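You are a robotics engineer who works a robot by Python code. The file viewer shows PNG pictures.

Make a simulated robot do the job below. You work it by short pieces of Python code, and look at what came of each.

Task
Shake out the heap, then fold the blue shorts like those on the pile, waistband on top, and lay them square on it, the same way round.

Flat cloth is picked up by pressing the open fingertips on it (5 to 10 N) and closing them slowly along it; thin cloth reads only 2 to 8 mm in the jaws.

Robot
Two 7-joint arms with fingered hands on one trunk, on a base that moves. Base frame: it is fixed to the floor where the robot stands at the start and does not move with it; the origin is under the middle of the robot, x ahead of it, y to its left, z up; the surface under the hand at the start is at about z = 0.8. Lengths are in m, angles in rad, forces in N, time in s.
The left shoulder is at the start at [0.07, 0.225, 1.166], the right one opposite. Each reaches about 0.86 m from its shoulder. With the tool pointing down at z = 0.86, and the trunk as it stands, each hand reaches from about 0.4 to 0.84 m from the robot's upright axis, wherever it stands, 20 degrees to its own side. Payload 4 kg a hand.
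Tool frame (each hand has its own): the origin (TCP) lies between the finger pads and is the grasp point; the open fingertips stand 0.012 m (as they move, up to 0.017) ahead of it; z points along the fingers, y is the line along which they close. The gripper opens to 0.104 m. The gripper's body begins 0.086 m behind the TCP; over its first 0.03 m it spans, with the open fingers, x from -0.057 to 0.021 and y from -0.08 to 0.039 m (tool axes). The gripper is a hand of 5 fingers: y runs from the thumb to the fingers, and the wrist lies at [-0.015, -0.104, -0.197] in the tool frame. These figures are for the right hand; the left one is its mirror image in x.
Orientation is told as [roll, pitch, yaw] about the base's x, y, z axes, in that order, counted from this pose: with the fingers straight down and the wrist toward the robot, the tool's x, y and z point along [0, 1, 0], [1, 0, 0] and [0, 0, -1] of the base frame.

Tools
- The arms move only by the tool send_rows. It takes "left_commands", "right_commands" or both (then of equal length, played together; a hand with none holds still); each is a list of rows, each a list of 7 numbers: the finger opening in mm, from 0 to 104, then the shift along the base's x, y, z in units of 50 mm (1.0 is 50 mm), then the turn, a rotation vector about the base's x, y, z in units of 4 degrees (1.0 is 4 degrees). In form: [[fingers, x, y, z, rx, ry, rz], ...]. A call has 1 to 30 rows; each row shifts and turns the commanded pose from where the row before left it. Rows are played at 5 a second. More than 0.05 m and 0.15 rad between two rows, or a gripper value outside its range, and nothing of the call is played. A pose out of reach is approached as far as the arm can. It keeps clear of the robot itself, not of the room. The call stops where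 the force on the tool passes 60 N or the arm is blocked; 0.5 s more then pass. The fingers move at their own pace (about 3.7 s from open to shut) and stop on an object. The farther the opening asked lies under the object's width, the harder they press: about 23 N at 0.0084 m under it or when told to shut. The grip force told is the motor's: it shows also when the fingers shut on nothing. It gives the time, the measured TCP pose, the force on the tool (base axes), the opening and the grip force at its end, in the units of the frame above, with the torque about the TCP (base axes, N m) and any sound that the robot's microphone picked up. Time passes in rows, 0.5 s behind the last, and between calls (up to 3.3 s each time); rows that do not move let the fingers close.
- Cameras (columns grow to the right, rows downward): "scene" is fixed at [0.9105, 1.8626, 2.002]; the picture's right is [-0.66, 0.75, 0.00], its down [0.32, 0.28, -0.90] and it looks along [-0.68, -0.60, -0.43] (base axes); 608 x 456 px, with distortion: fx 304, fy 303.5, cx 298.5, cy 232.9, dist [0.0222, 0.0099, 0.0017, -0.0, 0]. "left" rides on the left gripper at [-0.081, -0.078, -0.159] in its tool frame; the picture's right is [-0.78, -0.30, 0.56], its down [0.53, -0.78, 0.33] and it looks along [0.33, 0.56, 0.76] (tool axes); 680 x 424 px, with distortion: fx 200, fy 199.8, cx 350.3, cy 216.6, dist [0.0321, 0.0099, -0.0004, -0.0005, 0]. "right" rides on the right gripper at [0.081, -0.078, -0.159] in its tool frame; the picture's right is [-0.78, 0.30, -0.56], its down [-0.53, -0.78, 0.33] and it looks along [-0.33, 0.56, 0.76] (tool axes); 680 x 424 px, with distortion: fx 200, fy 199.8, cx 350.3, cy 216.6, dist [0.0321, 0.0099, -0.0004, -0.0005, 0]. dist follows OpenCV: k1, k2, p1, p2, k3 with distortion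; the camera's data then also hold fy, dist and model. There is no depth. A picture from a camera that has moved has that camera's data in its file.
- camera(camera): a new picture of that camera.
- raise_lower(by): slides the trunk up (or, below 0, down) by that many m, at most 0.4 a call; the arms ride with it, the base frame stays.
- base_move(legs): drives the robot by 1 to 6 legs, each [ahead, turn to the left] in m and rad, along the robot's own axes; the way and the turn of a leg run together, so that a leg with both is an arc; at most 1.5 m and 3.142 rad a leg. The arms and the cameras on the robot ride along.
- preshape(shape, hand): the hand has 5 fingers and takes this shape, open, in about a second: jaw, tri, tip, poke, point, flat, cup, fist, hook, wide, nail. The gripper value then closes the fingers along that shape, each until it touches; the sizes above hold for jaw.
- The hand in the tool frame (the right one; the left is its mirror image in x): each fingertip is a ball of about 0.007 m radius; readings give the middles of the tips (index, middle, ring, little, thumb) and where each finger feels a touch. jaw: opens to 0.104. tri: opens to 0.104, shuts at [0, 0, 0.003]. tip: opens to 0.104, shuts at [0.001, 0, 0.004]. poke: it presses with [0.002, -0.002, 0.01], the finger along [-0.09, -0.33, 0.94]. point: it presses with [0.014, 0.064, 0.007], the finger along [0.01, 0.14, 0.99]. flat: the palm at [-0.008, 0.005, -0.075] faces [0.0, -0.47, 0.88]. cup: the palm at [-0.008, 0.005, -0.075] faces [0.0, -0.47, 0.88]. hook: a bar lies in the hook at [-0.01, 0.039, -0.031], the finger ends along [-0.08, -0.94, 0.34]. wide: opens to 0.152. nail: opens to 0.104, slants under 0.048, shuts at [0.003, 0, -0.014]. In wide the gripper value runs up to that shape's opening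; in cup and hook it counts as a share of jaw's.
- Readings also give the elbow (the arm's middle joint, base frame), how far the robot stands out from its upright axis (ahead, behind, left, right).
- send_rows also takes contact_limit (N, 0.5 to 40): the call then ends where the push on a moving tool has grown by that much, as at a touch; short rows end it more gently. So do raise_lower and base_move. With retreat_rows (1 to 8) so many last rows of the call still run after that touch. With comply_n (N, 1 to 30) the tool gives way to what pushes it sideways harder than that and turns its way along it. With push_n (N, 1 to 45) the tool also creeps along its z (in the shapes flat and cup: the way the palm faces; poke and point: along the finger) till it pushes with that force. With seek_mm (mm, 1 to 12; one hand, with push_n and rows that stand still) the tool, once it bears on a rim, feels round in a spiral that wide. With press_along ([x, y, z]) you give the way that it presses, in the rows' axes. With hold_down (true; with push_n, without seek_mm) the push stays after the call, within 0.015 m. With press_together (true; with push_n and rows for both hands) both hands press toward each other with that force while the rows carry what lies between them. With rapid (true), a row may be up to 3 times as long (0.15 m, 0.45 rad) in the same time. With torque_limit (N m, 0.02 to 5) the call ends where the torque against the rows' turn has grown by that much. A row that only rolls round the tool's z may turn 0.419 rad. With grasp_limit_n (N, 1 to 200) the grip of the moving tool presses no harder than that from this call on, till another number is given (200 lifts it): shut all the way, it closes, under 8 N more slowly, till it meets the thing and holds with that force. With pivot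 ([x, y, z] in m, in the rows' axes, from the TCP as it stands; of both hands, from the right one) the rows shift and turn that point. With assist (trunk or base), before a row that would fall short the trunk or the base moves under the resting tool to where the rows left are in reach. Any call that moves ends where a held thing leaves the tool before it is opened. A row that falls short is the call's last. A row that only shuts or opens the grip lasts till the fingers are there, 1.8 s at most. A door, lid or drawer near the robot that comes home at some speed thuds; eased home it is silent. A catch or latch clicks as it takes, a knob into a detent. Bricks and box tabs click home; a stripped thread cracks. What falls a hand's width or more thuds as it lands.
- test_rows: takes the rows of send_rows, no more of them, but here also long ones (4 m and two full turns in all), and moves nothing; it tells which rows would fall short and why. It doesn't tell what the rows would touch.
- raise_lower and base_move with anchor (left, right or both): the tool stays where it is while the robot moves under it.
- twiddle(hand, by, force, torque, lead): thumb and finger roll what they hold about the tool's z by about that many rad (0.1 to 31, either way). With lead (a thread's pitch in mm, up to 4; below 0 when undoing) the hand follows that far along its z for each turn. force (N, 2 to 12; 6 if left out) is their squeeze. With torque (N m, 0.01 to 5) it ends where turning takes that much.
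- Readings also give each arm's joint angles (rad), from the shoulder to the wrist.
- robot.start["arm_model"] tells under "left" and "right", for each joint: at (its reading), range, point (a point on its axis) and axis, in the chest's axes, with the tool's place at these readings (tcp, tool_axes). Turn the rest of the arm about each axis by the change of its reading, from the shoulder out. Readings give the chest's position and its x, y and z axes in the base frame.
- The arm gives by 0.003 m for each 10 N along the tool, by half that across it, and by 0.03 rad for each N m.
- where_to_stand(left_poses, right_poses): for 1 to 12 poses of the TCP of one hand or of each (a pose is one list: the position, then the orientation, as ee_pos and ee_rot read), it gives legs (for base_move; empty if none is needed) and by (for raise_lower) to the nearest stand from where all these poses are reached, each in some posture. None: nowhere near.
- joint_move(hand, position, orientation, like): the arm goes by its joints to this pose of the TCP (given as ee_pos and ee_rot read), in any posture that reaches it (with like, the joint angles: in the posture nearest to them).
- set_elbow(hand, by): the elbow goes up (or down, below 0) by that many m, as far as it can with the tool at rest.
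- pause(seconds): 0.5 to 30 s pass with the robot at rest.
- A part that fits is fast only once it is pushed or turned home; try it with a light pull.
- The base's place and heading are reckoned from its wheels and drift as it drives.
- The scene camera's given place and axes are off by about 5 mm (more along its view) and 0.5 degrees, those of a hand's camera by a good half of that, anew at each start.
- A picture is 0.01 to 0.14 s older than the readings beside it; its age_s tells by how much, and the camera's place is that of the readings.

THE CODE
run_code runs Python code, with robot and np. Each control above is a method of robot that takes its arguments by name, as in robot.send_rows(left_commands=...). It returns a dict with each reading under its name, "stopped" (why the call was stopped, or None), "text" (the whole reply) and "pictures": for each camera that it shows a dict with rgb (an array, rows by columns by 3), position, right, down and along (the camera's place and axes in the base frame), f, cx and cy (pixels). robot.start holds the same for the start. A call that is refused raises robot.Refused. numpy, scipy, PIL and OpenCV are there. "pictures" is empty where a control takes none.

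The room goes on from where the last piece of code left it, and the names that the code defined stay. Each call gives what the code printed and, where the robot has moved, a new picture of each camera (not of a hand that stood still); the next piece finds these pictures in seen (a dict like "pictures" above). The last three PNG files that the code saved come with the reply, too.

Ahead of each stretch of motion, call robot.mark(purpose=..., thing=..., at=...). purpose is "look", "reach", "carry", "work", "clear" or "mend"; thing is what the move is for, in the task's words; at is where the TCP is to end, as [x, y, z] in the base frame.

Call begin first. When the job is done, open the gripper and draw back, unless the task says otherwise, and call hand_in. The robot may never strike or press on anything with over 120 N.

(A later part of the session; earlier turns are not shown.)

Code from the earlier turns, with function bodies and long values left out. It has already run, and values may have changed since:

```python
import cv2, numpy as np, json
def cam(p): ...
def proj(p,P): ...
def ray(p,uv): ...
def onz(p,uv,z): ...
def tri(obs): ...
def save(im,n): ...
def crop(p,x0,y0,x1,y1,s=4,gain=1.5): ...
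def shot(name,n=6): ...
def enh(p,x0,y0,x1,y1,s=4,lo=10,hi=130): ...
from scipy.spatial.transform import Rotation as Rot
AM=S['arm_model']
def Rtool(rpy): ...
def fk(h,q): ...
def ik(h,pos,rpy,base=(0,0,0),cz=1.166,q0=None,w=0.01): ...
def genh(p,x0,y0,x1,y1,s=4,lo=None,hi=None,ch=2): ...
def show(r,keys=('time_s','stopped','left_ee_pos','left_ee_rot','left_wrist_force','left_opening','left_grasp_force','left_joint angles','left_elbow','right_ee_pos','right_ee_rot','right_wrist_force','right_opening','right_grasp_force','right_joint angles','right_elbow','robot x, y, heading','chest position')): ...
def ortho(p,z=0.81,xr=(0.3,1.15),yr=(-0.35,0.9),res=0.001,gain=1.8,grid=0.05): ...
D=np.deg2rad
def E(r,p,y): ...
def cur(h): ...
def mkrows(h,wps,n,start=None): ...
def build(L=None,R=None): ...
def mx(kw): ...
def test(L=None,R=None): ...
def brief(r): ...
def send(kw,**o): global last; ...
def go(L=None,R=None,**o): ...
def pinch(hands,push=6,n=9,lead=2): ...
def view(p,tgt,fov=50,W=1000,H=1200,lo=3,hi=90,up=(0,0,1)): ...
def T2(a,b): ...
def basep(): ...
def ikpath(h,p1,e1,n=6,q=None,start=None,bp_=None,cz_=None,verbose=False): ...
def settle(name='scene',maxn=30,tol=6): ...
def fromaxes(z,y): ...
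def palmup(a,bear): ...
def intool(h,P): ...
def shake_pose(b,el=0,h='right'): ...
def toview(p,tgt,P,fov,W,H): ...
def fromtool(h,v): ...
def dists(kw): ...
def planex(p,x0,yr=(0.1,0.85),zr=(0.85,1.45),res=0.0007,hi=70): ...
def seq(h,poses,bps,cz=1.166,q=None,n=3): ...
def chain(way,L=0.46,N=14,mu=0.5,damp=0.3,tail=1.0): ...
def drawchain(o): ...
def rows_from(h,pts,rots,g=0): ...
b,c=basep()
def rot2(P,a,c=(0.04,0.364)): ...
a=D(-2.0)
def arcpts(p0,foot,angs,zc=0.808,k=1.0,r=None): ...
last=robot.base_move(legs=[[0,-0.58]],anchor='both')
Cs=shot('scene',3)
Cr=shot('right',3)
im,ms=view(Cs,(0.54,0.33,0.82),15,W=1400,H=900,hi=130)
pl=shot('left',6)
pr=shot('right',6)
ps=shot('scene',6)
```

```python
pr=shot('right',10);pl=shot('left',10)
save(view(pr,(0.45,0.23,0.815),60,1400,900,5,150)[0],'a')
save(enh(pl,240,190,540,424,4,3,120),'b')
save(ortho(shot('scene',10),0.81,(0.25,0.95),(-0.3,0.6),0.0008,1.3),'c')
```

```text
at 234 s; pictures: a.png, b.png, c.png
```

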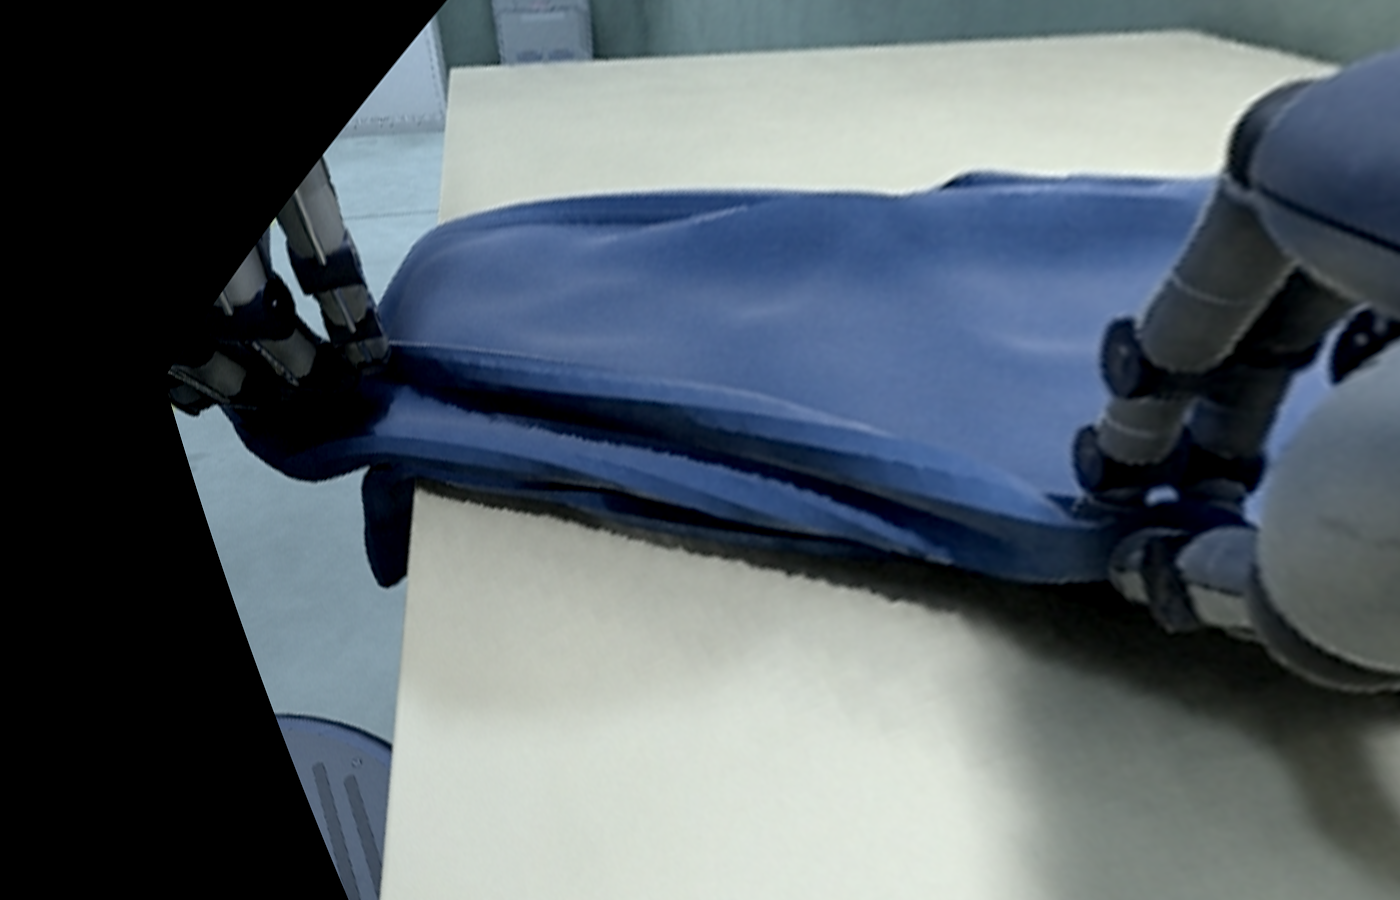

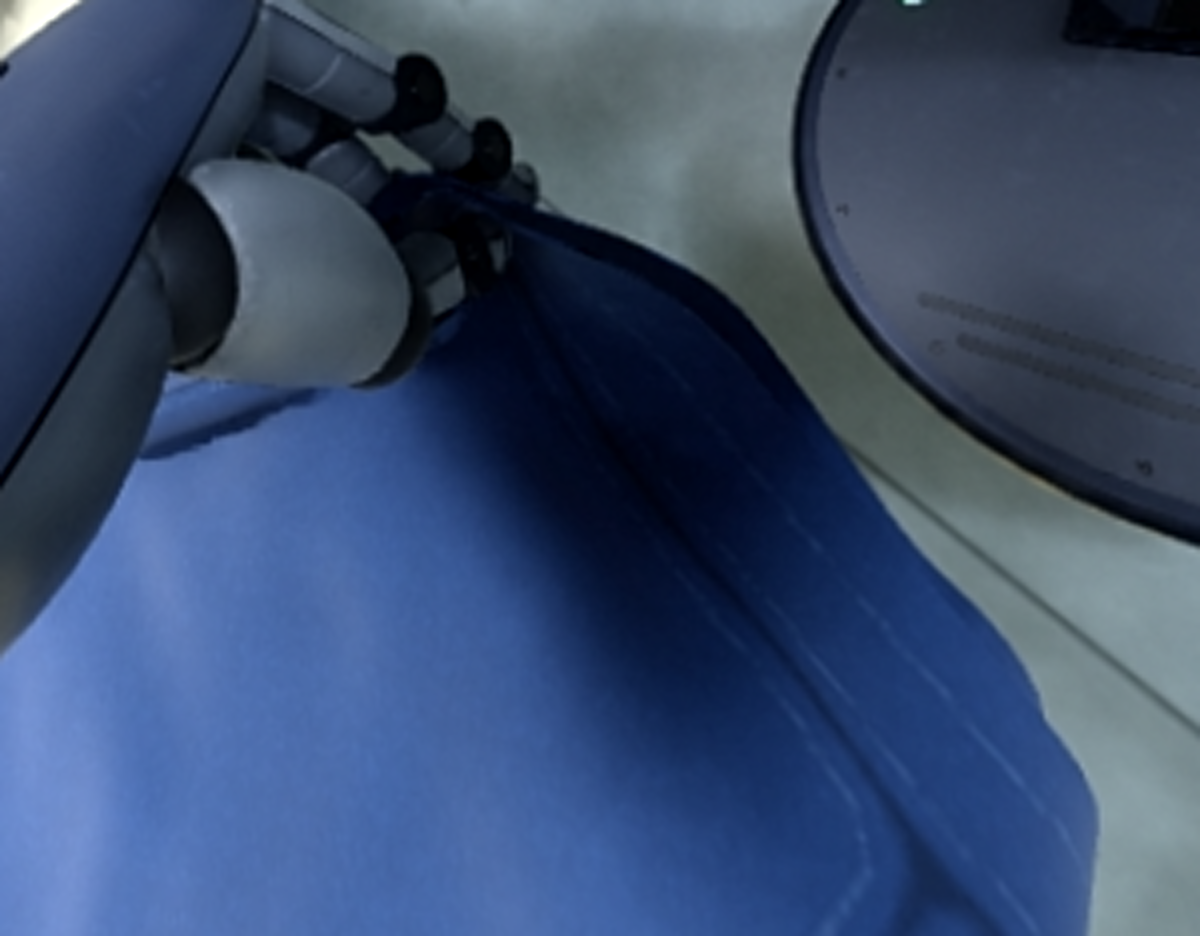

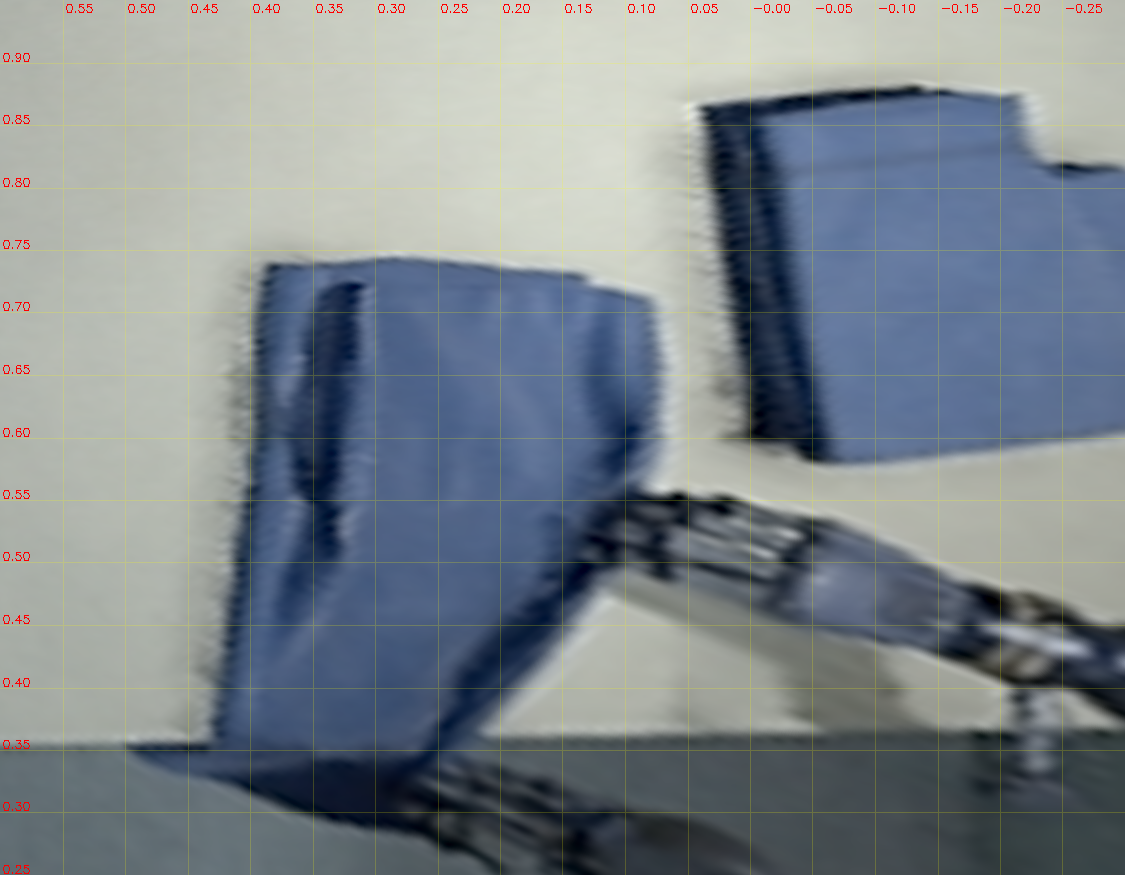

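```python
print(np.round(AM['left']['range'],2).tolist());print(np.round(AM['right']['range'],2).tolist())
yc=0.345
for bx in (-0.15,-0.22):
  print('=== base',bx)
  for h,s in (('left',1),('right',-1)):
    p0,r0=cur(h)
    poses=[(p0+[0,0,0.1],r0),
           ((0.33,yc+s*0.13,0.93),E(-s*15,-35,-s*30)),
           ((0.25,yc+s*0.09,0.78),E(-s*30,-95,0)),
           ((0.34,yc+s*0.07,0.77),E(-s*30,-95,0)),
           ((0.36,yc+s*0.07,0.95),E(-s*30,-60,0)),
           ((0.55,yc+s*0.07,1.26),E(-s*30,-45,0)),
           ((0.33,yc+s*0.07,1.04),E(-s*30,-35,0)),
           ((0.50,yc+s*0.07,0.95),E(-s*30,-20,0)),
           ((0.58,yc+s*0.07,0.85),E(-s*30,-10,0))]
    bps=[(0.039,0.364,19),(-0.08,0.345,10),(bx,yc,0),(bx,yc,0),(bx,yc,0),(bx,yc,0),(bx,yc,0),(bx,yc,0),(bx,yc,0)]
    seq(h,poses,bps)
```

```text
[[-1.15, 2.97], [-0.4, 2.57], [-2.57, 2.57], [0.03, 2.51], [-2.86, 2.86], [-2.01, 2.01], [-3.0, 3.0]]
[[-1.15, 2.97], [-0.4, 2.57], [-2.57, 2.57], [0.03, 2.51], [-2.86, 2.86], [-2.01, 2.01], [-3.0, 3.0]]
=== base -0.15
left [0.33 0.3  0.92] [ 2.1  -0.2  -2.14  1.85 -0.2   0.46  1.75] err 0.000 elb [0.32 0.61 1.32] wr [0.39 0.38 1.12] wr_rob [ 0.34 -0.09 -0.05]
left [0.33 0.48 0.93] [ 1.45  1.08 -2.02  2.33 -0.52 -0.41  2.01] err 0.000 elb [0.07 0.89 1.14] wr [0.2  0.63 1.02] wr_rob [ 0.32  0.23 -0.14]
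left [0.25 0.43 0.78] [ 0.6   0.53 -2.04  1.29 -1.88 -1.84  2.54] err 0.000 elb [0.08 0.72 0.92] wr [0.1  0.55 0.66] wr_rob [ 0.25  0.2  -0.5 ]
left [0.34 0.42 0.77] [ 0.66  0.37 -1.97  1.   -1.77 -1.76  2.75] err 0.000 elb [0.11 0.67 0.91] wr [0.19 0.53 0.65] wr_rob [ 0.34  0.18 -0.51]
left [0.36 0.42 0.95] [ 1.12  0.87 -1.91  2.16 -1.03 -1.16  2.31] err 0.000 elb [0.12 0.81 1.06] wr [0.17 0.53 0.94] wr_rob [ 0.32  0.18 -0.22]
left [0.55 0.42 1.26] [ 2.12  0.67 -1.92  1.65  0.51 -0.49  1.87] err 0.000 elb [0.15 0.76 1.3 ] wr [0.36 0.53 1.3 ] wr_rob [0.51 0.18 0.14]
left [0.33 0.42 1.04] [ 1.6   0.96 -1.84  2.46 -0.01 -1.06  2.07] err 0.010 elb [0.12 0.83 1.17] wr [0.16 0.53 1.11] wr_rob [ 0.31  0.18 -0.05]
left [0.5  0.42 0.95] [ 1.6   0.71 -1.92  1.76  0.31 -0.56  2.01] err 0.000 elb [0.18 0.77 1.17] wr [0.35 0.53 1.07] wr_rob [ 0.5   0.18 -0.1 ]
left [0.58 0.42 0.85] [ 1.58  0.38 -2.21  1.15  0.63 -0.15  1.98] err 0.000 elb [0.23 0.68 1.16] wr [0.45 0.53 0.99] wr_rob [ 0.6   0.18 -0.17]
right [0.53 0.16 0.93] [ 1.51  1.8  -1.84  2.03  2.49 -0.63 -1.32] err 0.000 elb [ 0.23 -0.15  1.16] wr [ 0.49 -0.01  1.07] wr_rob [ 0.3  -0.5  -0.09]
right [0.33 0.21 0.93] [ 0.91  1.62 -1.67  2.46  2.13  0.42 -0.79] err 0.016 elb [ 0.09 -0.19  1.16] wr [0.21 0.05 1.01] wr_rob [ 0.23 -0.34 -0.15]
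right [0.25 0.26 0.78] [ 0.46  0.57 -1.78  1.29  1.09  1.71 -0.55] err 0.000 elb [ 0.04 -0.04  0.91] wr [0.1  0.14 0.66] wr_rob [ 0.25 -0.2  -0.5 ]
right [0.34 0.27 0.77] [ 0.55  0.4  -1.72  1.    1.17  1.65 -0.36] err 0.000 elb [0.08 0.01 0.9 ] wr [0.19 0.16 0.65] wr_rob [ 0.34 -0.18 -0.51]
right [0.36 0.27 0.95] [ 0.88  0.9  -1.63  2.16  2.08  1.02 -0.92] err 0.000 elb [ 0.09 -0.13  1.02] wr [0.17 0.16 0.94] wr_rob [ 0.32 -0.18 -0.22]
right [0.55 0.27 1.26] [ 2.45  0.45 -2.52  1.61  2.81  0.34 -0.04] err 0.022 elb [ 0.12 -0.01  1.39] wr [0.37 0.15 1.29] wr_rob [ 0.52 -0.2   0.13]
right [0.33 0.27 1.04] [ 2.11  0.76 -2.52  2.46  2.81  1.11 -0.49] err 0.040 elb [ 0.14 -0.1   1.28] wr [0.16 0.15 1.09] wr_rob [ 0.31 -0.2  -0.08]
right [0.5  0.27 0.95] [ 1.96  0.49 -2.52  1.72  2.81  0.48 -0.1 ] err 0.028 elb [ 0.2  -0.03  1.26] wr [0.35 0.15 1.05] wr_rob [ 0.5  -0.2  -0.11]
right [0.58 0.27 0.85] [ 1.69  0.28 -2.48  1.15  2.81  0.12  0.04] err 0.014 elb [0.24 0.04 1.19] wr [0.45 0.16 0.99] wr_rob [ 0.6  -0.18 -0.17]
=== base -0.22
left [0.33 0.3  0.92] [ 2.1  -0.2  -2.14  1.85 -0.2   0.46  1.75] err 0.000 elb [0.32 0.61 1.32] wr [0.39 0.38 1.12] wr_rob [ 0.34 -0.09 -0.05]
left [0.33 0.48 0.93] [ 1.45  1.08 -2.02  2.33 -0.52 -0.41  2.01] err 0.000 elb [0.07 0.89 1.14] wr [0.2  0.63 1.02] wr_rob [ 0.32  0.23 -0.14]
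left [0.25 0.43 0.78] [ 0.67  0.46 -2.    1.13 -1.79 -1.79  2.69] err 0.000 elb [0.03 0.7  0.92] wr [0.1  0.55 0.66] wr_rob [ 0.32  0.2  -0.5 ]
left [0.34 0.42 0.77] [ 0.74  0.23 -2.08  0.7  -1.58 -1.75  2.95] err 0.001 elb [0.06 0.63 0.92] wr [0.19 0.53 0.65] wr_rob [ 0.41  0.18 -0.51]
left [0.36 0.42 0.95] [ 1.33  0.76 -2.04  1.96 -0.95 -1.13  2.5 ] err 0.000 elb [0.09 0.78 1.1 ] wr [0.17 0.53 0.94] wr_rob [ 0.39  0.18 -0.22]
left [0.55 0.42 1.26] [ 2.22  0.43 -2.26  1.32  0.22 -0.23  2.41] err 0.000 elb [0.1  0.69 1.34] wr [0.36 0.53 1.3 ] wr_rob [0.58 0.18 0.14]
left [0.33 0.42 1.04] [ 2.04  0.76 -2.32  2.26 -0.09 -0.92  2.49] err 0.000 elb [0.08 0.79 1.27] wr [0.15 0.53 1.11] wr_rob [ 0.37  0.18 -0.05]
left [0.5  0.42 0.95] [ 1.83  0.45 -2.32  1.44  0.07 -0.31  2.58] err 0.000 elb [0.15 0.7  1.23] wr [0.35 0.53 1.07] wr_rob [ 0.57  0.18 -0.1 ]
left [0.58 0.42 0.85] [ 1.5   0.11 -2.45  0.58  0.15  0.22  2.72] err 0.000 elb [0.18 0.59 1.13] wr [0.45 0.53 0.99] wr_rob [ 0.67  0.18 -0.17]
right [0.53 0.16 0.93] [ 1.51  1.8  -1.84  2.03  2.49 -0.63 -1.32] err 0.000 elb [ 0.23 -0.15  1.16] wr [ 0.49 -0.01  1.07] wr_rob [ 0.3  -0.5  -0.09]
right [0.33 0.21 0.93] [ 0.91  1.62 -1.67  2.46  2.13  0.42 -0.79] err 0.016 elb [ 0.09 -0.19  1.16] wr [0.21 0.05 1.01] wr_rob [ 0.23 -0.34 -0.15]
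right [0.25 0.26 0.78] [ 0.54  0.5  -1.74  1.13  1.16  1.66 -0.41] err 0.000 elb [ 0.   -0.02  0.91] wr [0.1  0.14 0.66] wr_rob [ 0.32 -0.2  -0.5 ]
right [0.34 0.27 0.77] [ 0.62  0.26 -1.7   0.69  1.22  1.63 -0.16] err 0.000 elb [0.04 0.05 0.9 ] wr [0.19 0.16 0.65] wr_rob [ 0.41 -0.18 -0.51]
right [0.36 0.27 0.95] [ 0.99  0.82 -1.62  1.96  2.12  0.91 -0.81] err 0.000 elb [ 0.05 -0.11  1.03] wr [0.17 0.16 0.94] wr_rob [ 0.39 -0.18 -0.22]
right [0.55 0.27 1.26] [ 2.33  0.32 -2.52  1.31  2.81  0.24  0.03] err 0.003 elb [0.09 0.03 1.37] wr [0.36 0.16 1.3 ] wr_rob [ 0.58 -0.18  0.14]
right [0.33 0.27 1.04] [ 2.13  0.69 -2.52  2.25  2.81  0.93 -0.38] err 0.029 elb [ 0.08 -0.08  1.29] wr [0.15 0.15 1.09] wr_rob [ 0.37 -0.2  -0.07]
right [0.5  0.27 0.95] [ 1.91  0.36 -2.52  1.42  2.81  0.3  -0.  ] err 0.023 elb [0.15 0.01 1.25] wr [0.35 0.16 1.06] wr_rob [ 0.57 -0.19 -0.1 ]
right [0.58 0.27 0.85] [ 1.46  0.15 -2.23  0.58  2.79 -0.22 -0.12] err 0.000 elb [0.17 0.09 1.12] wr [0.45 0.16 0.99] wr_rob [ 0.67 -0.18 -0.17]
at 234 s; pictures: none, as the robot has not moved
```

```python
pL,rL=cur('left');pR,rR=cur('right')
uL=np.array([np.cos(D(-115)),np.sin(D(-115)),0]);uR=-np.array([np.cos(D(70)),np.sin(D(70)),0])
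L=[(5,pL+uL*0.018+[0,0,0.0],None,36),(9,pL+uL*0.055+[0,0,-0.002],None,40),(13,pL+uL*0.07+[0,0,0.08],None,45),(26,(0.36,0.56,0.98),E(-12,-28,-15),80)]
R=[(5,pR+uR*0.016+[0,0,0.003],None,34),(9,pR+uR*0.04+[0,0,0.018],None,38),(14,pR+uR*0.055+[0,0,0.10],E(0,-24,66),50)]
test(L,R)
print(dists(build(L,R)) if 'dists' in globals() else '')
save(enh(shot('scene',4),0,0,608,456,2,0,200),'a')
```

```text
{'left_commands': (np.float64(0.034), np.float64(0.135)), 'right_commands': (np.float64(0.021), np.float64(0.015))}
left hand would fall short: row 22, 23, 24, 25, 26 (row 22: joint 4, 7 at its end (1 is at the shoulder); short by 0.026 m and 0.122 rad; the last pose is in reach with the trunk moved by 0.1 m; with assist the robot looks for a place from which the rows are in reach)
left fingertips at the last pose, as now bent (base frame): [[0.364, 0.542, 0.983], [0.367, 0.569, 0.976], [0.37, 0.586, 0.975], [0.372, 0.602, 0.984], [0.359, 0.555, 0.98]]
right fingertips at the last pose, as now bent (base frame): [[0.513, 0.118, 0.927], [0.528, 0.108, 0.928], [0.542, 0.097, 0.928], [0.553, 0.087, 0.941], [0.513, 0.104, 0.926]]
[0.2476 0.2478 0.248  0.2483 0.2486 0.2488 0.2491 0.2496 0.2502 0.2504 0.2502 0.2501 0.2503 0.2557 0.2635 0.2753 0.2911 0.3106 0.3331 0.3577 0.3833
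 0.4085 0.4322 0.4532 0.4703 0.4823]
at 234 s; pictures: scene, a.png
```

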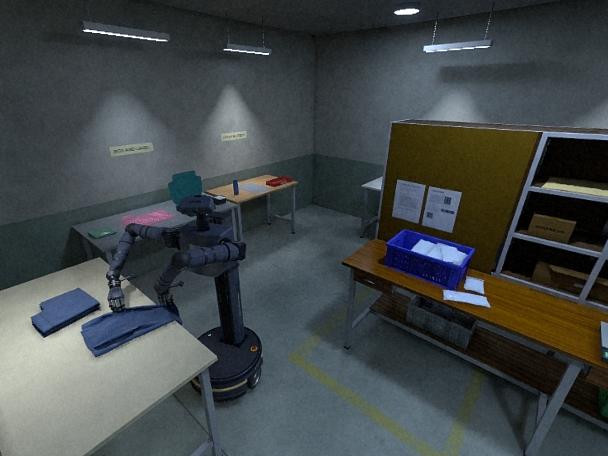

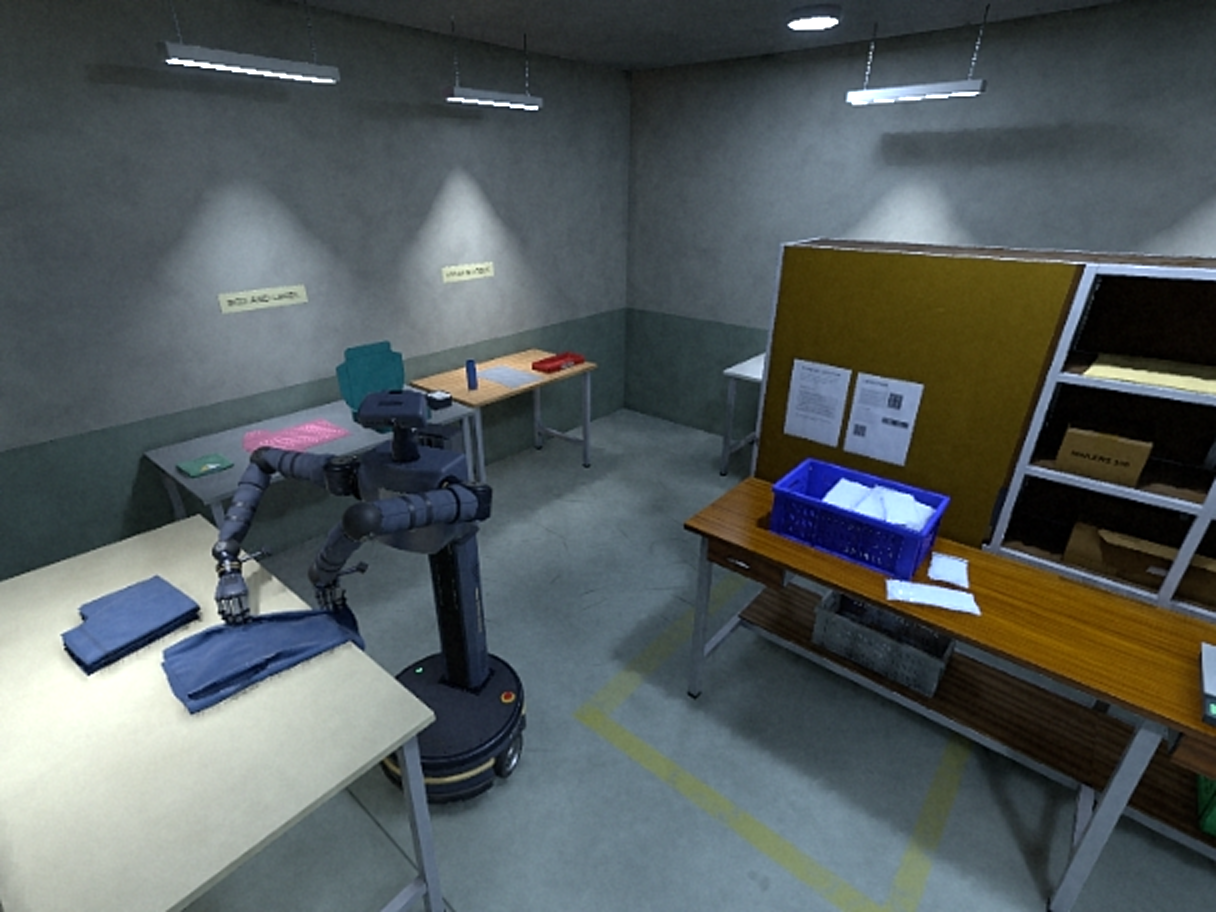

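```python
print('bench leg',onz(ps,(347,347),0.0),'corner',onz(ps,(342,262),0.8))
L=[(5,pL+uL*0.018+[0,0,0.0],None,36),(9,pL+uL*0.055+[0,0,-0.002],None,40),(13,pL+uL*0.07+[0,0,0.08],None,45),(26,(0.47,0.53,0.96),E(-10,-20,-25),80)]
test(L,R)
kw=build(L,R);print(dists(kw))
```

```text
bench leg [[-0.8223  0.8842  0.    ]] corner [[-0.8219  0.7764  0.8   ]]
{'left_commands': (np.float64(0.034), np.float64(0.121)), 'right_commands': (np.float64(0.021), np.float64(0.015))}
every row is in reach
left fingertips at the last pose, as now bent (base frame): [[0.471, 0.511, 0.961], [0.477, 0.538, 0.956], [0.483, 0.554, 0.955], [0.488, 0.569, 0.965], [0.468, 0.525, 0.96]]
right fingertips at the last pose, as now bent (base frame): [[0.513, 0.118, 0.927], [0.528, 0.108, 0.928], [0.542, 0.097, 0.928], [0.553, 0.087, 0.941], [0.513, 0.104, 0.926]]
[0.2476 0.2478 0.248  0.2483 0.2486 0.2488 0.2491 0.2496 0.2502 0.2503 0.2502 0.2501 0.2503 0.2515 0.2532 0.2579 0.2663 0.2789 0.2954 0.315  0.3367
 0.359  0.3806 0.4    0.4161 0.4274]
at 234 s; pictures: scene
```

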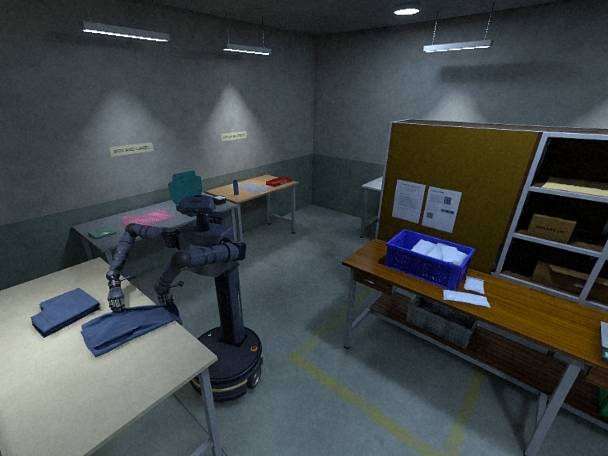

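```python
robot.mark(purpose='clear',thing='blue shorts',at=[0.47,0.53,0.96])
go(L,R)
pl=shot('left',6);pr=shot('right',6);ps=shot('scene',8)
save(view(pr,(0.47,0.27,0.81),70,1400,900,5,150)[0],'a')
save(ortho(pl,0.81,(0.22,0.82),(0.05,0.6),0.0006,1.6),'b')
save(view(ps,(0.55,0.25,0.82),22,1200,900,5,200)[0],'c')
```

```text
t 241.7 stopped None
left [0.4697, 0.53, 0.9599] [-10.2 -20.  -24.7] F [0.3, -0.9, -0.8] open 0.0799 grip 0.0 q [0.333, 0.01, -0.229, 2.218, -2.492, 1.613, 3.009] elb [0.149, 0.64, 0.861]
right [0.5145, 0.1058, 0.9278] [ -0.1 -24.   66. ] F [1.8, -1.6, 0.0] open 0.0492 grip 0.0 q [1.538, 1.972, -1.881, 2.011, 2.588, -0.712, -1.47] elb [0.177, -0.156, 1.164]
   left joints allow a turn about the tool's z of: [6.283, 0.0]
   right joints allow a turn about the tool's z of: [1.571, -2.618]
at 243 s; pictures: scene, right, left, a.png, b.png, c.png
```

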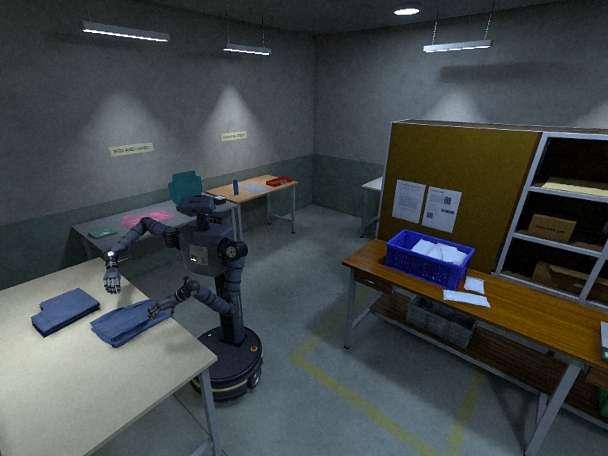

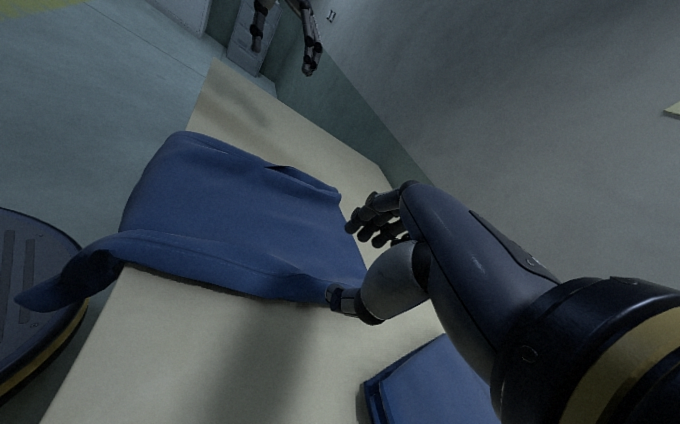

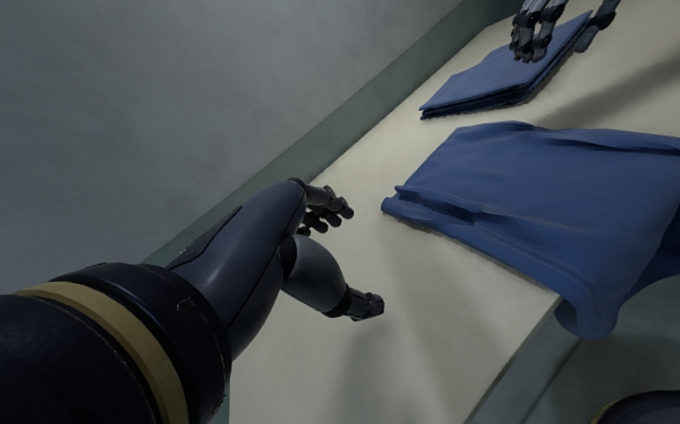

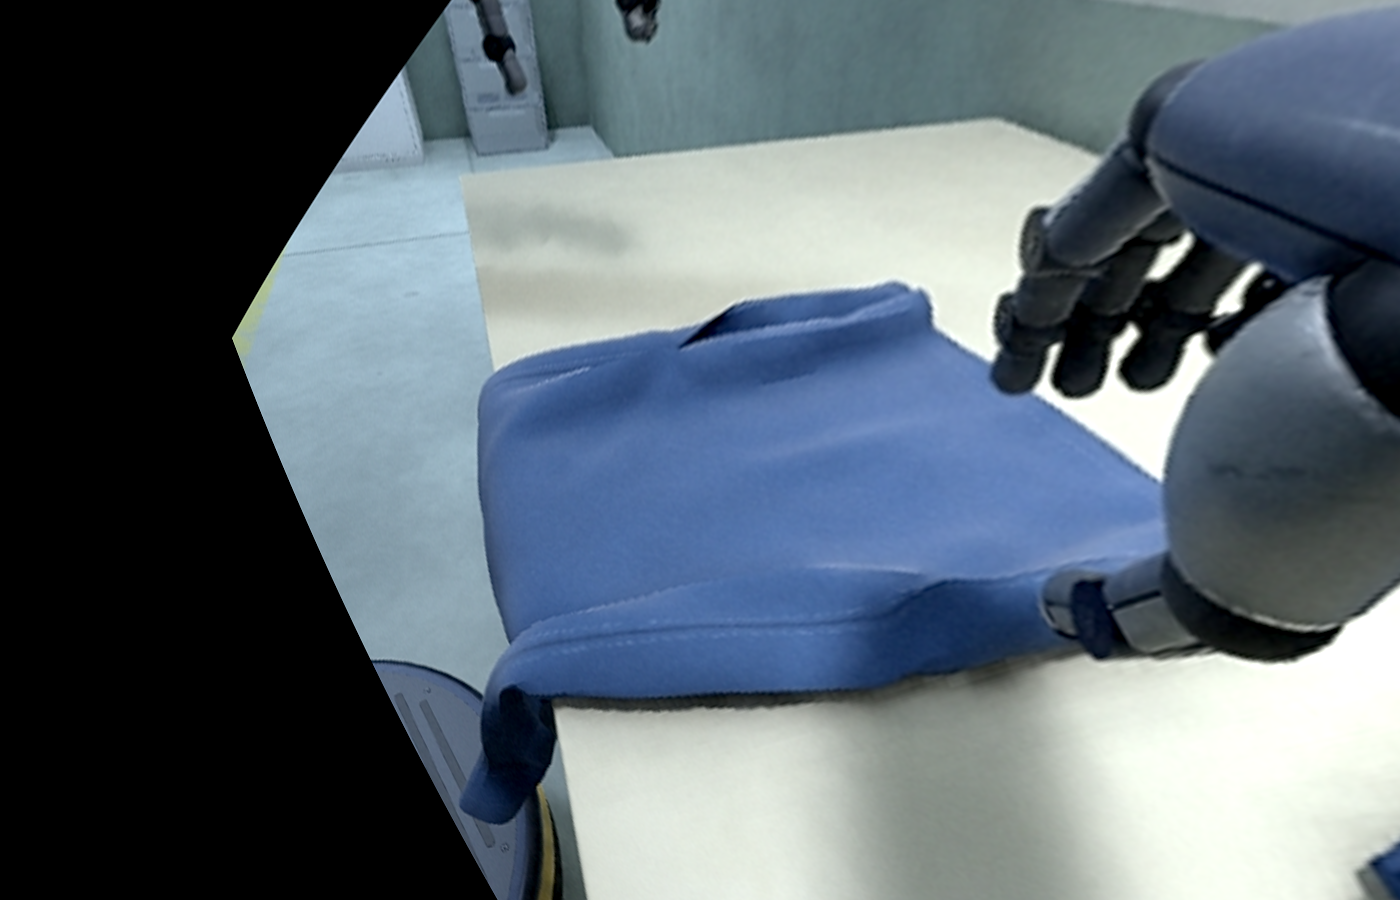

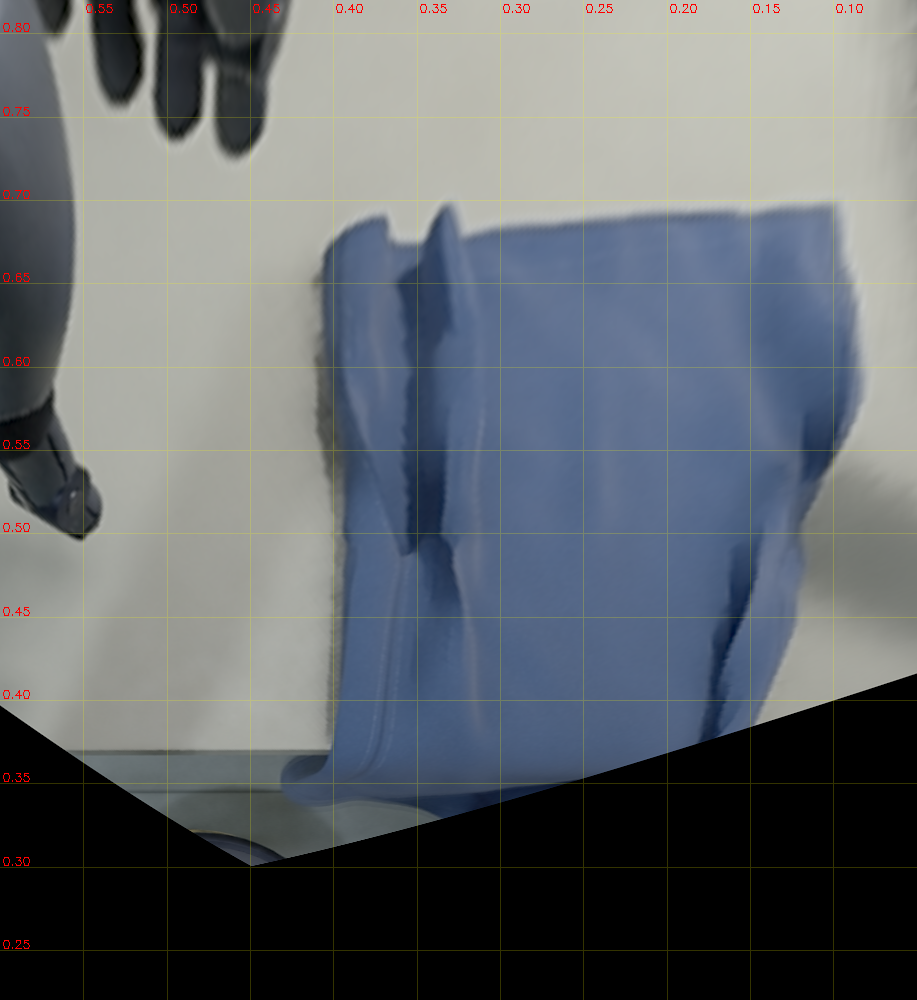

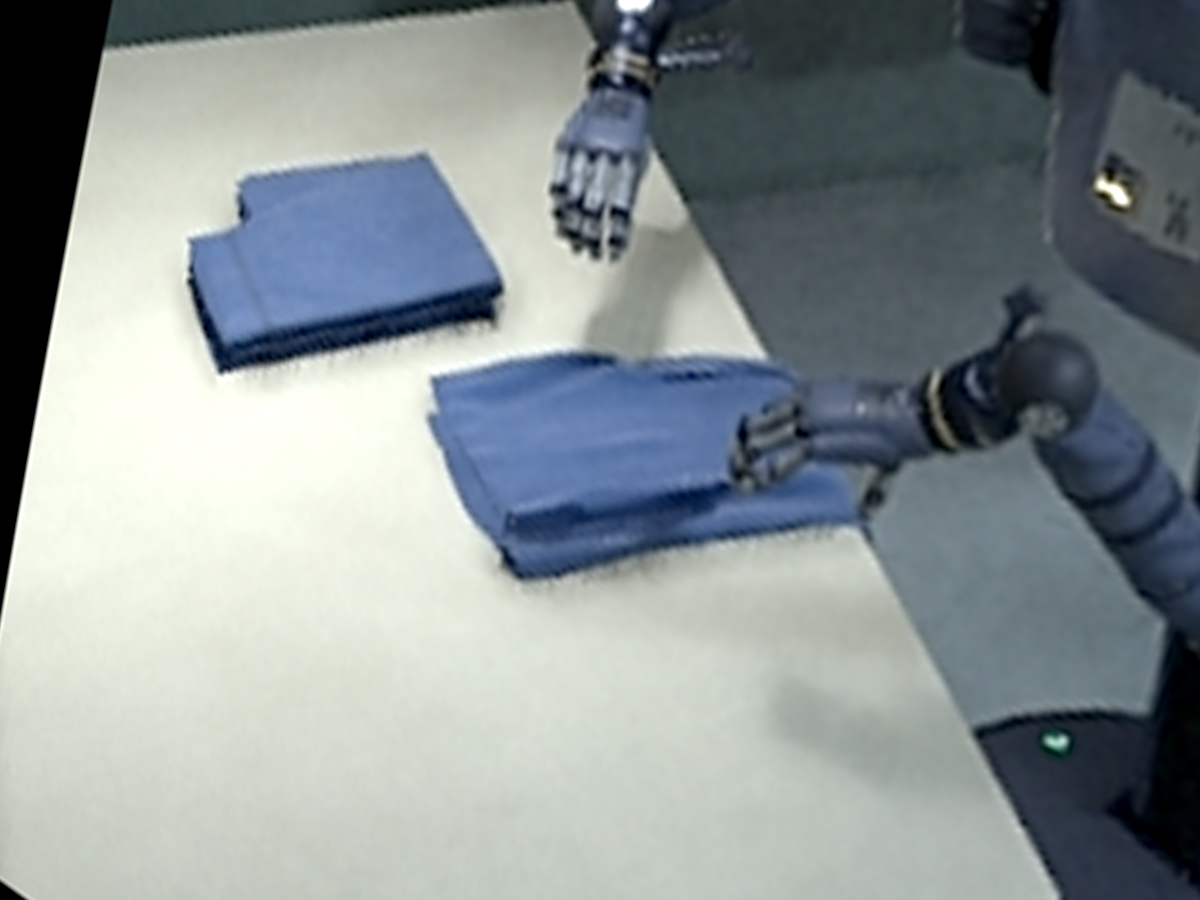

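```python
p0=last['pictures']['left'];p1=shot('left',6)
a=ortho(p0,0.81,(0.3,0.75),(0.05,0.5),0.0008,1.6);b=ortho(p1,0.81,(0.3,0.75),(0.05,0.5),0.0008,1.6)
save(np.hstack([a,b]),'a')
save(enh(pr,0,180,260,380,5,3,110),'b')
save(enh(p1,480,180,680,380,5,3,110),'c')
```

```text
Traceback (most recent call last):
  File "code96", line 2, in <module>
    p0=last['pictures']['left'];p1=shot('left',6)
       ~~~~~~~~~~~~~~~~^^^^^^^^
KeyError: 'left'
at 243 s; pictures: none, as the robot has not moved
```

```python
p1=shot('left',6)
a=ortho(pl,0.81,(0.3,0.75),(0.05,0.5),0.0008,1.6);b=ortho(p1,0.81,(0.3,0.75),(0.05,0.5),0.0008,1.6)
save(np.hstack([a,b]),'a')
save(enh(pr,0,180,260,380,5,3,110),'b')
save(enh(p1,480,180,680,380,5,3,110),'c')
```

```text
at 243 s; pictures: a.png, b.png, c.png
```

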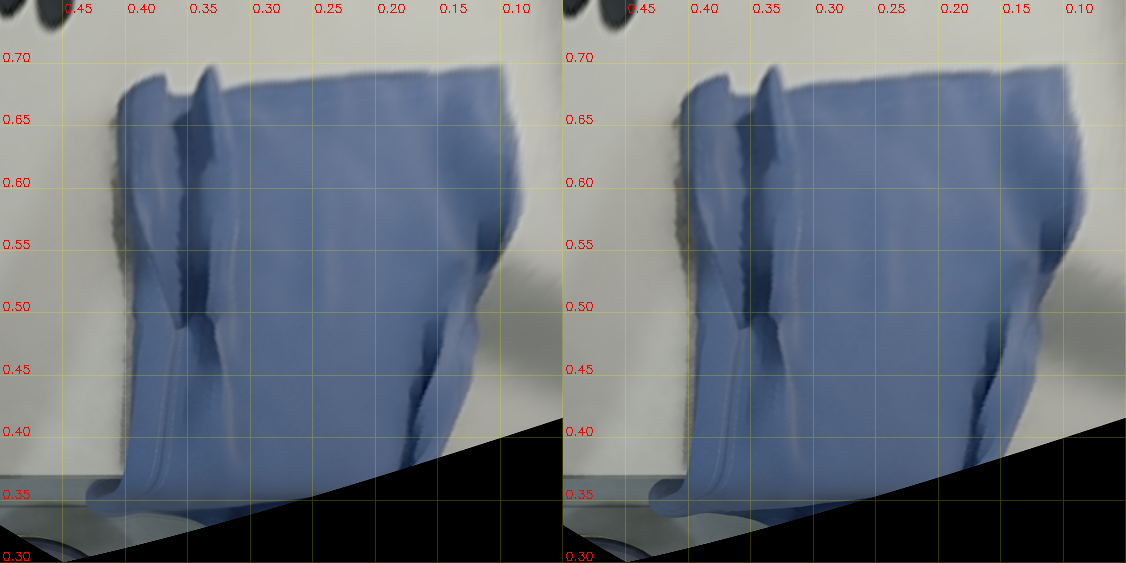

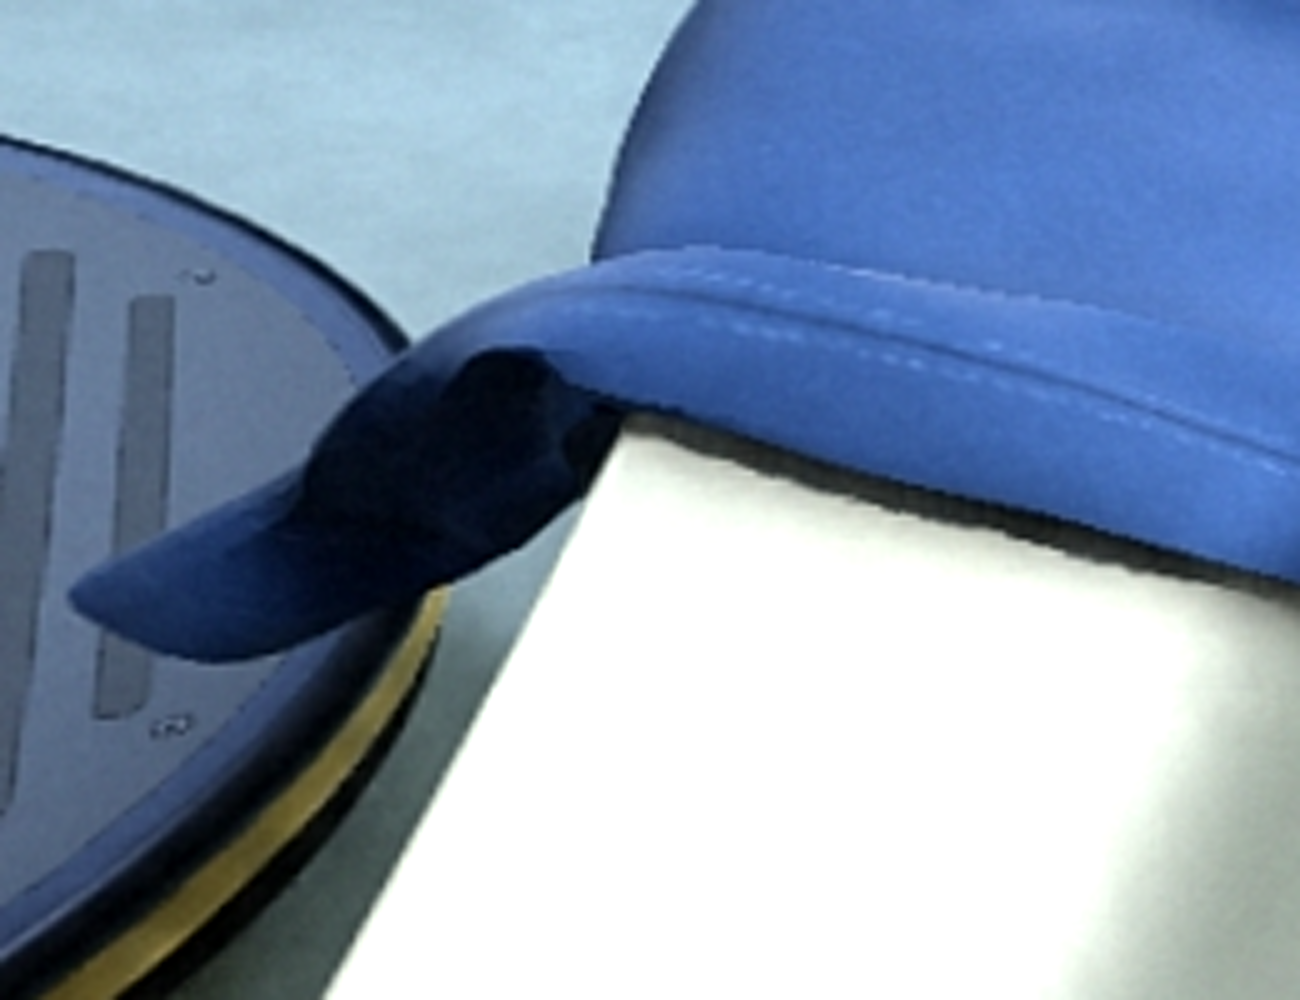

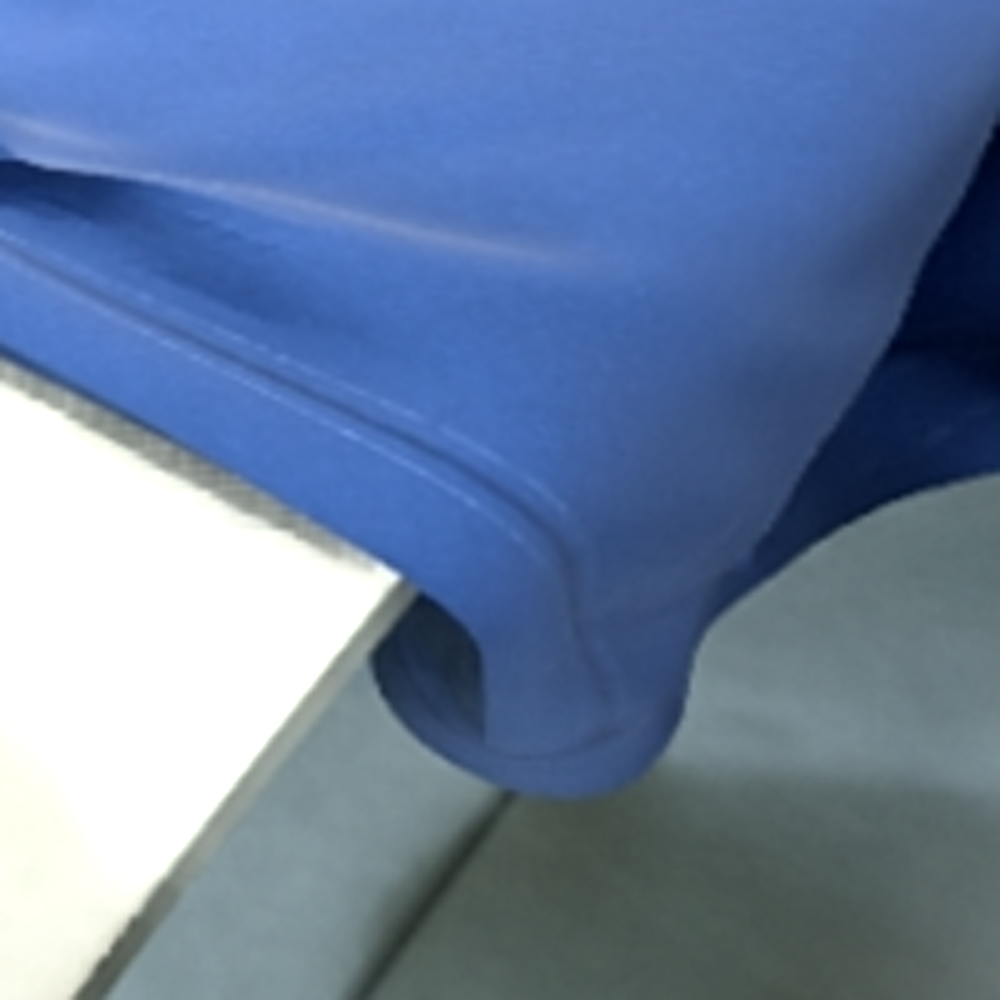

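```python
def iksols(h,pos,e,b,cz,N=60,seed=0):
    rng=np.random.default_rng(seed);rg=np.array(AM[h]['range']);out=[]
    for i in range(N):
        q0=rng.uniform(rg[:,0]+.1,rg[:,1]-.1);q0[0]=rng.uniform(-0.3,2.0);q0[1]=rng.uniform(0,1.5);q0[2]=rng.uniform(-2.3,0.3)
        q,er=ik(h,pos,e.as_euler('xyz'),(b[0],b[1],D(b[2])),cz,q0)
        if er<0.002:
            el=Rot.from_euler('z',D(b[2])).apply(fk(h,q)[2][3])+[b[0],b[1],cz];out.append(np.r_[q,el])
    out=np.array(out)
    return out[np.lexsort((out[:,9],np.sign(out[:,5])))] if len(out) else out
np.set_printoptions(suppress=True,linewidth=170)
for nm,pos,e,cz in [('P0',(0.37,0.39,0.69),E(-45,-160,0),0.95),('P1',(0.27,0.39,0.8),E(-45,-90,0),0.95),('P3',(0.55,0.39,1.27),E(-45,-20,0),1.16),('P5',(0.58,0.39,0.85),E(-45,20,0),1.16)]:
    s=iksols('left',pos,e,(-0.15,0.31,0),cz,24);print(nm);print(np.round(s[::2],2))
```

```text
P0
[]
solution.py:74: UserWarning: Gimbal lock detected. Setting third angle to zero since it is not possible to uniquely determine all angles.
P1
[[-0.27  0.37 -0.22  2.16  2.81 -0.56 -2.35 -0.14  0.65  0.65]
 [-0.16  0.66 -0.46  2.16 -2.8  -0.56 -2.95 -0.11  0.73  0.68]
 [-0.16  0.66 -0.46  2.16 -2.8  -0.56 -2.95 -0.11  0.73  0.68]
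 [ 0.61  1.04 -1.45  2.16 -1.98 -1.03  2.65  0.03  0.81  0.8 ]
 [-0.3   0.25 -0.13  2.16 -0.58  0.62  1.02 -0.16  0.61  0.64]
 [-0.26  0.43 -0.26  2.16 -0.2   0.54  0.68 -0.14  0.67  0.65]
 [-0.02  0.82 -0.67  2.16  0.7   0.66 -0.13 -0.07  0.77  0.72]
 [ 0.21  0.96 -0.97  2.16  0.95  0.81 -0.33 -0.03  0.79  0.75]
 [ 0.34  1.   -1.13  2.16  1.04  0.89 -0.4  -0.01  0.8   0.77]
 [ 0.48  1.03 -1.3   2.16  1.11  0.97 -0.45  0.01  0.81  0.79]
 [ 0.65  1.04 -1.49  2.16  1.17  1.05 -0.5   0.03  0.81  0.8 ]]
P3
[[ 1.42  0.4  -0.57  1.35  1.07 -1.18  0.78  0.23  0.65  1.13]
 [ 1.52  0.51 -0.8   1.35  1.22 -1.04  0.85  0.22  0.68  1.16]
 [ 1.6   0.57 -0.97  1.35  1.32 -0.95  0.88  0.21  0.7   1.18]
 [ 1.64  0.59 -1.04  1.35  1.36 -0.9   0.9   0.2   0.7   1.19]
 [ 2.08  0.65 -1.78  1.35  1.85 -0.52  0.88  0.16  0.72  1.29]
 [ 2.4   0.49 -2.38  1.35  2.81 -0.27  0.28  0.13  0.68  1.37]
 [ 1.47  0.47 -0.7   1.35 -1.98  1.1  -2.32  0.22  0.67  1.15]
 [ 1.71  0.62 -1.16  1.35 -1.71  0.84 -2.23  0.2   0.71  1.21]]
P5
[[ 1.06  0.11 -0.36  0.57  0.98 -1.15  0.37  0.22  0.56  1.02]
 [ 1.11  0.19 -0.72  0.57  1.3  -1.06  0.42  0.22  0.59  1.03]
 [ 1.12  0.2  -0.76  0.57  1.35 -1.04  0.42  0.22  0.59  1.03]
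 [ 1.31  0.29 -1.52  0.57  2.07 -0.84  0.39  0.23  0.61  1.08]
 [ 1.16  0.23 -0.92  0.57 -1.65  1.   -2.71  0.22  0.6   1.04]
 [ 1.18  0.25 -1.01  0.57 -1.56  0.97 -2.71  0.22  0.6   1.05]
 [ 1.22  0.27 -1.2   0.57 -1.39  0.92 -2.72  0.23  0.6   1.06]
 [ 1.37 -0.27  1.74  0.57  2.27  1.18  2.95  0.24  0.47  1.09]
 [ 1.48  0.24 -2.17  0.57 -0.33  0.72 -2.95  0.24  0.6   1.12]]
at 243 s; pictures: none, as the robot has not moved
```

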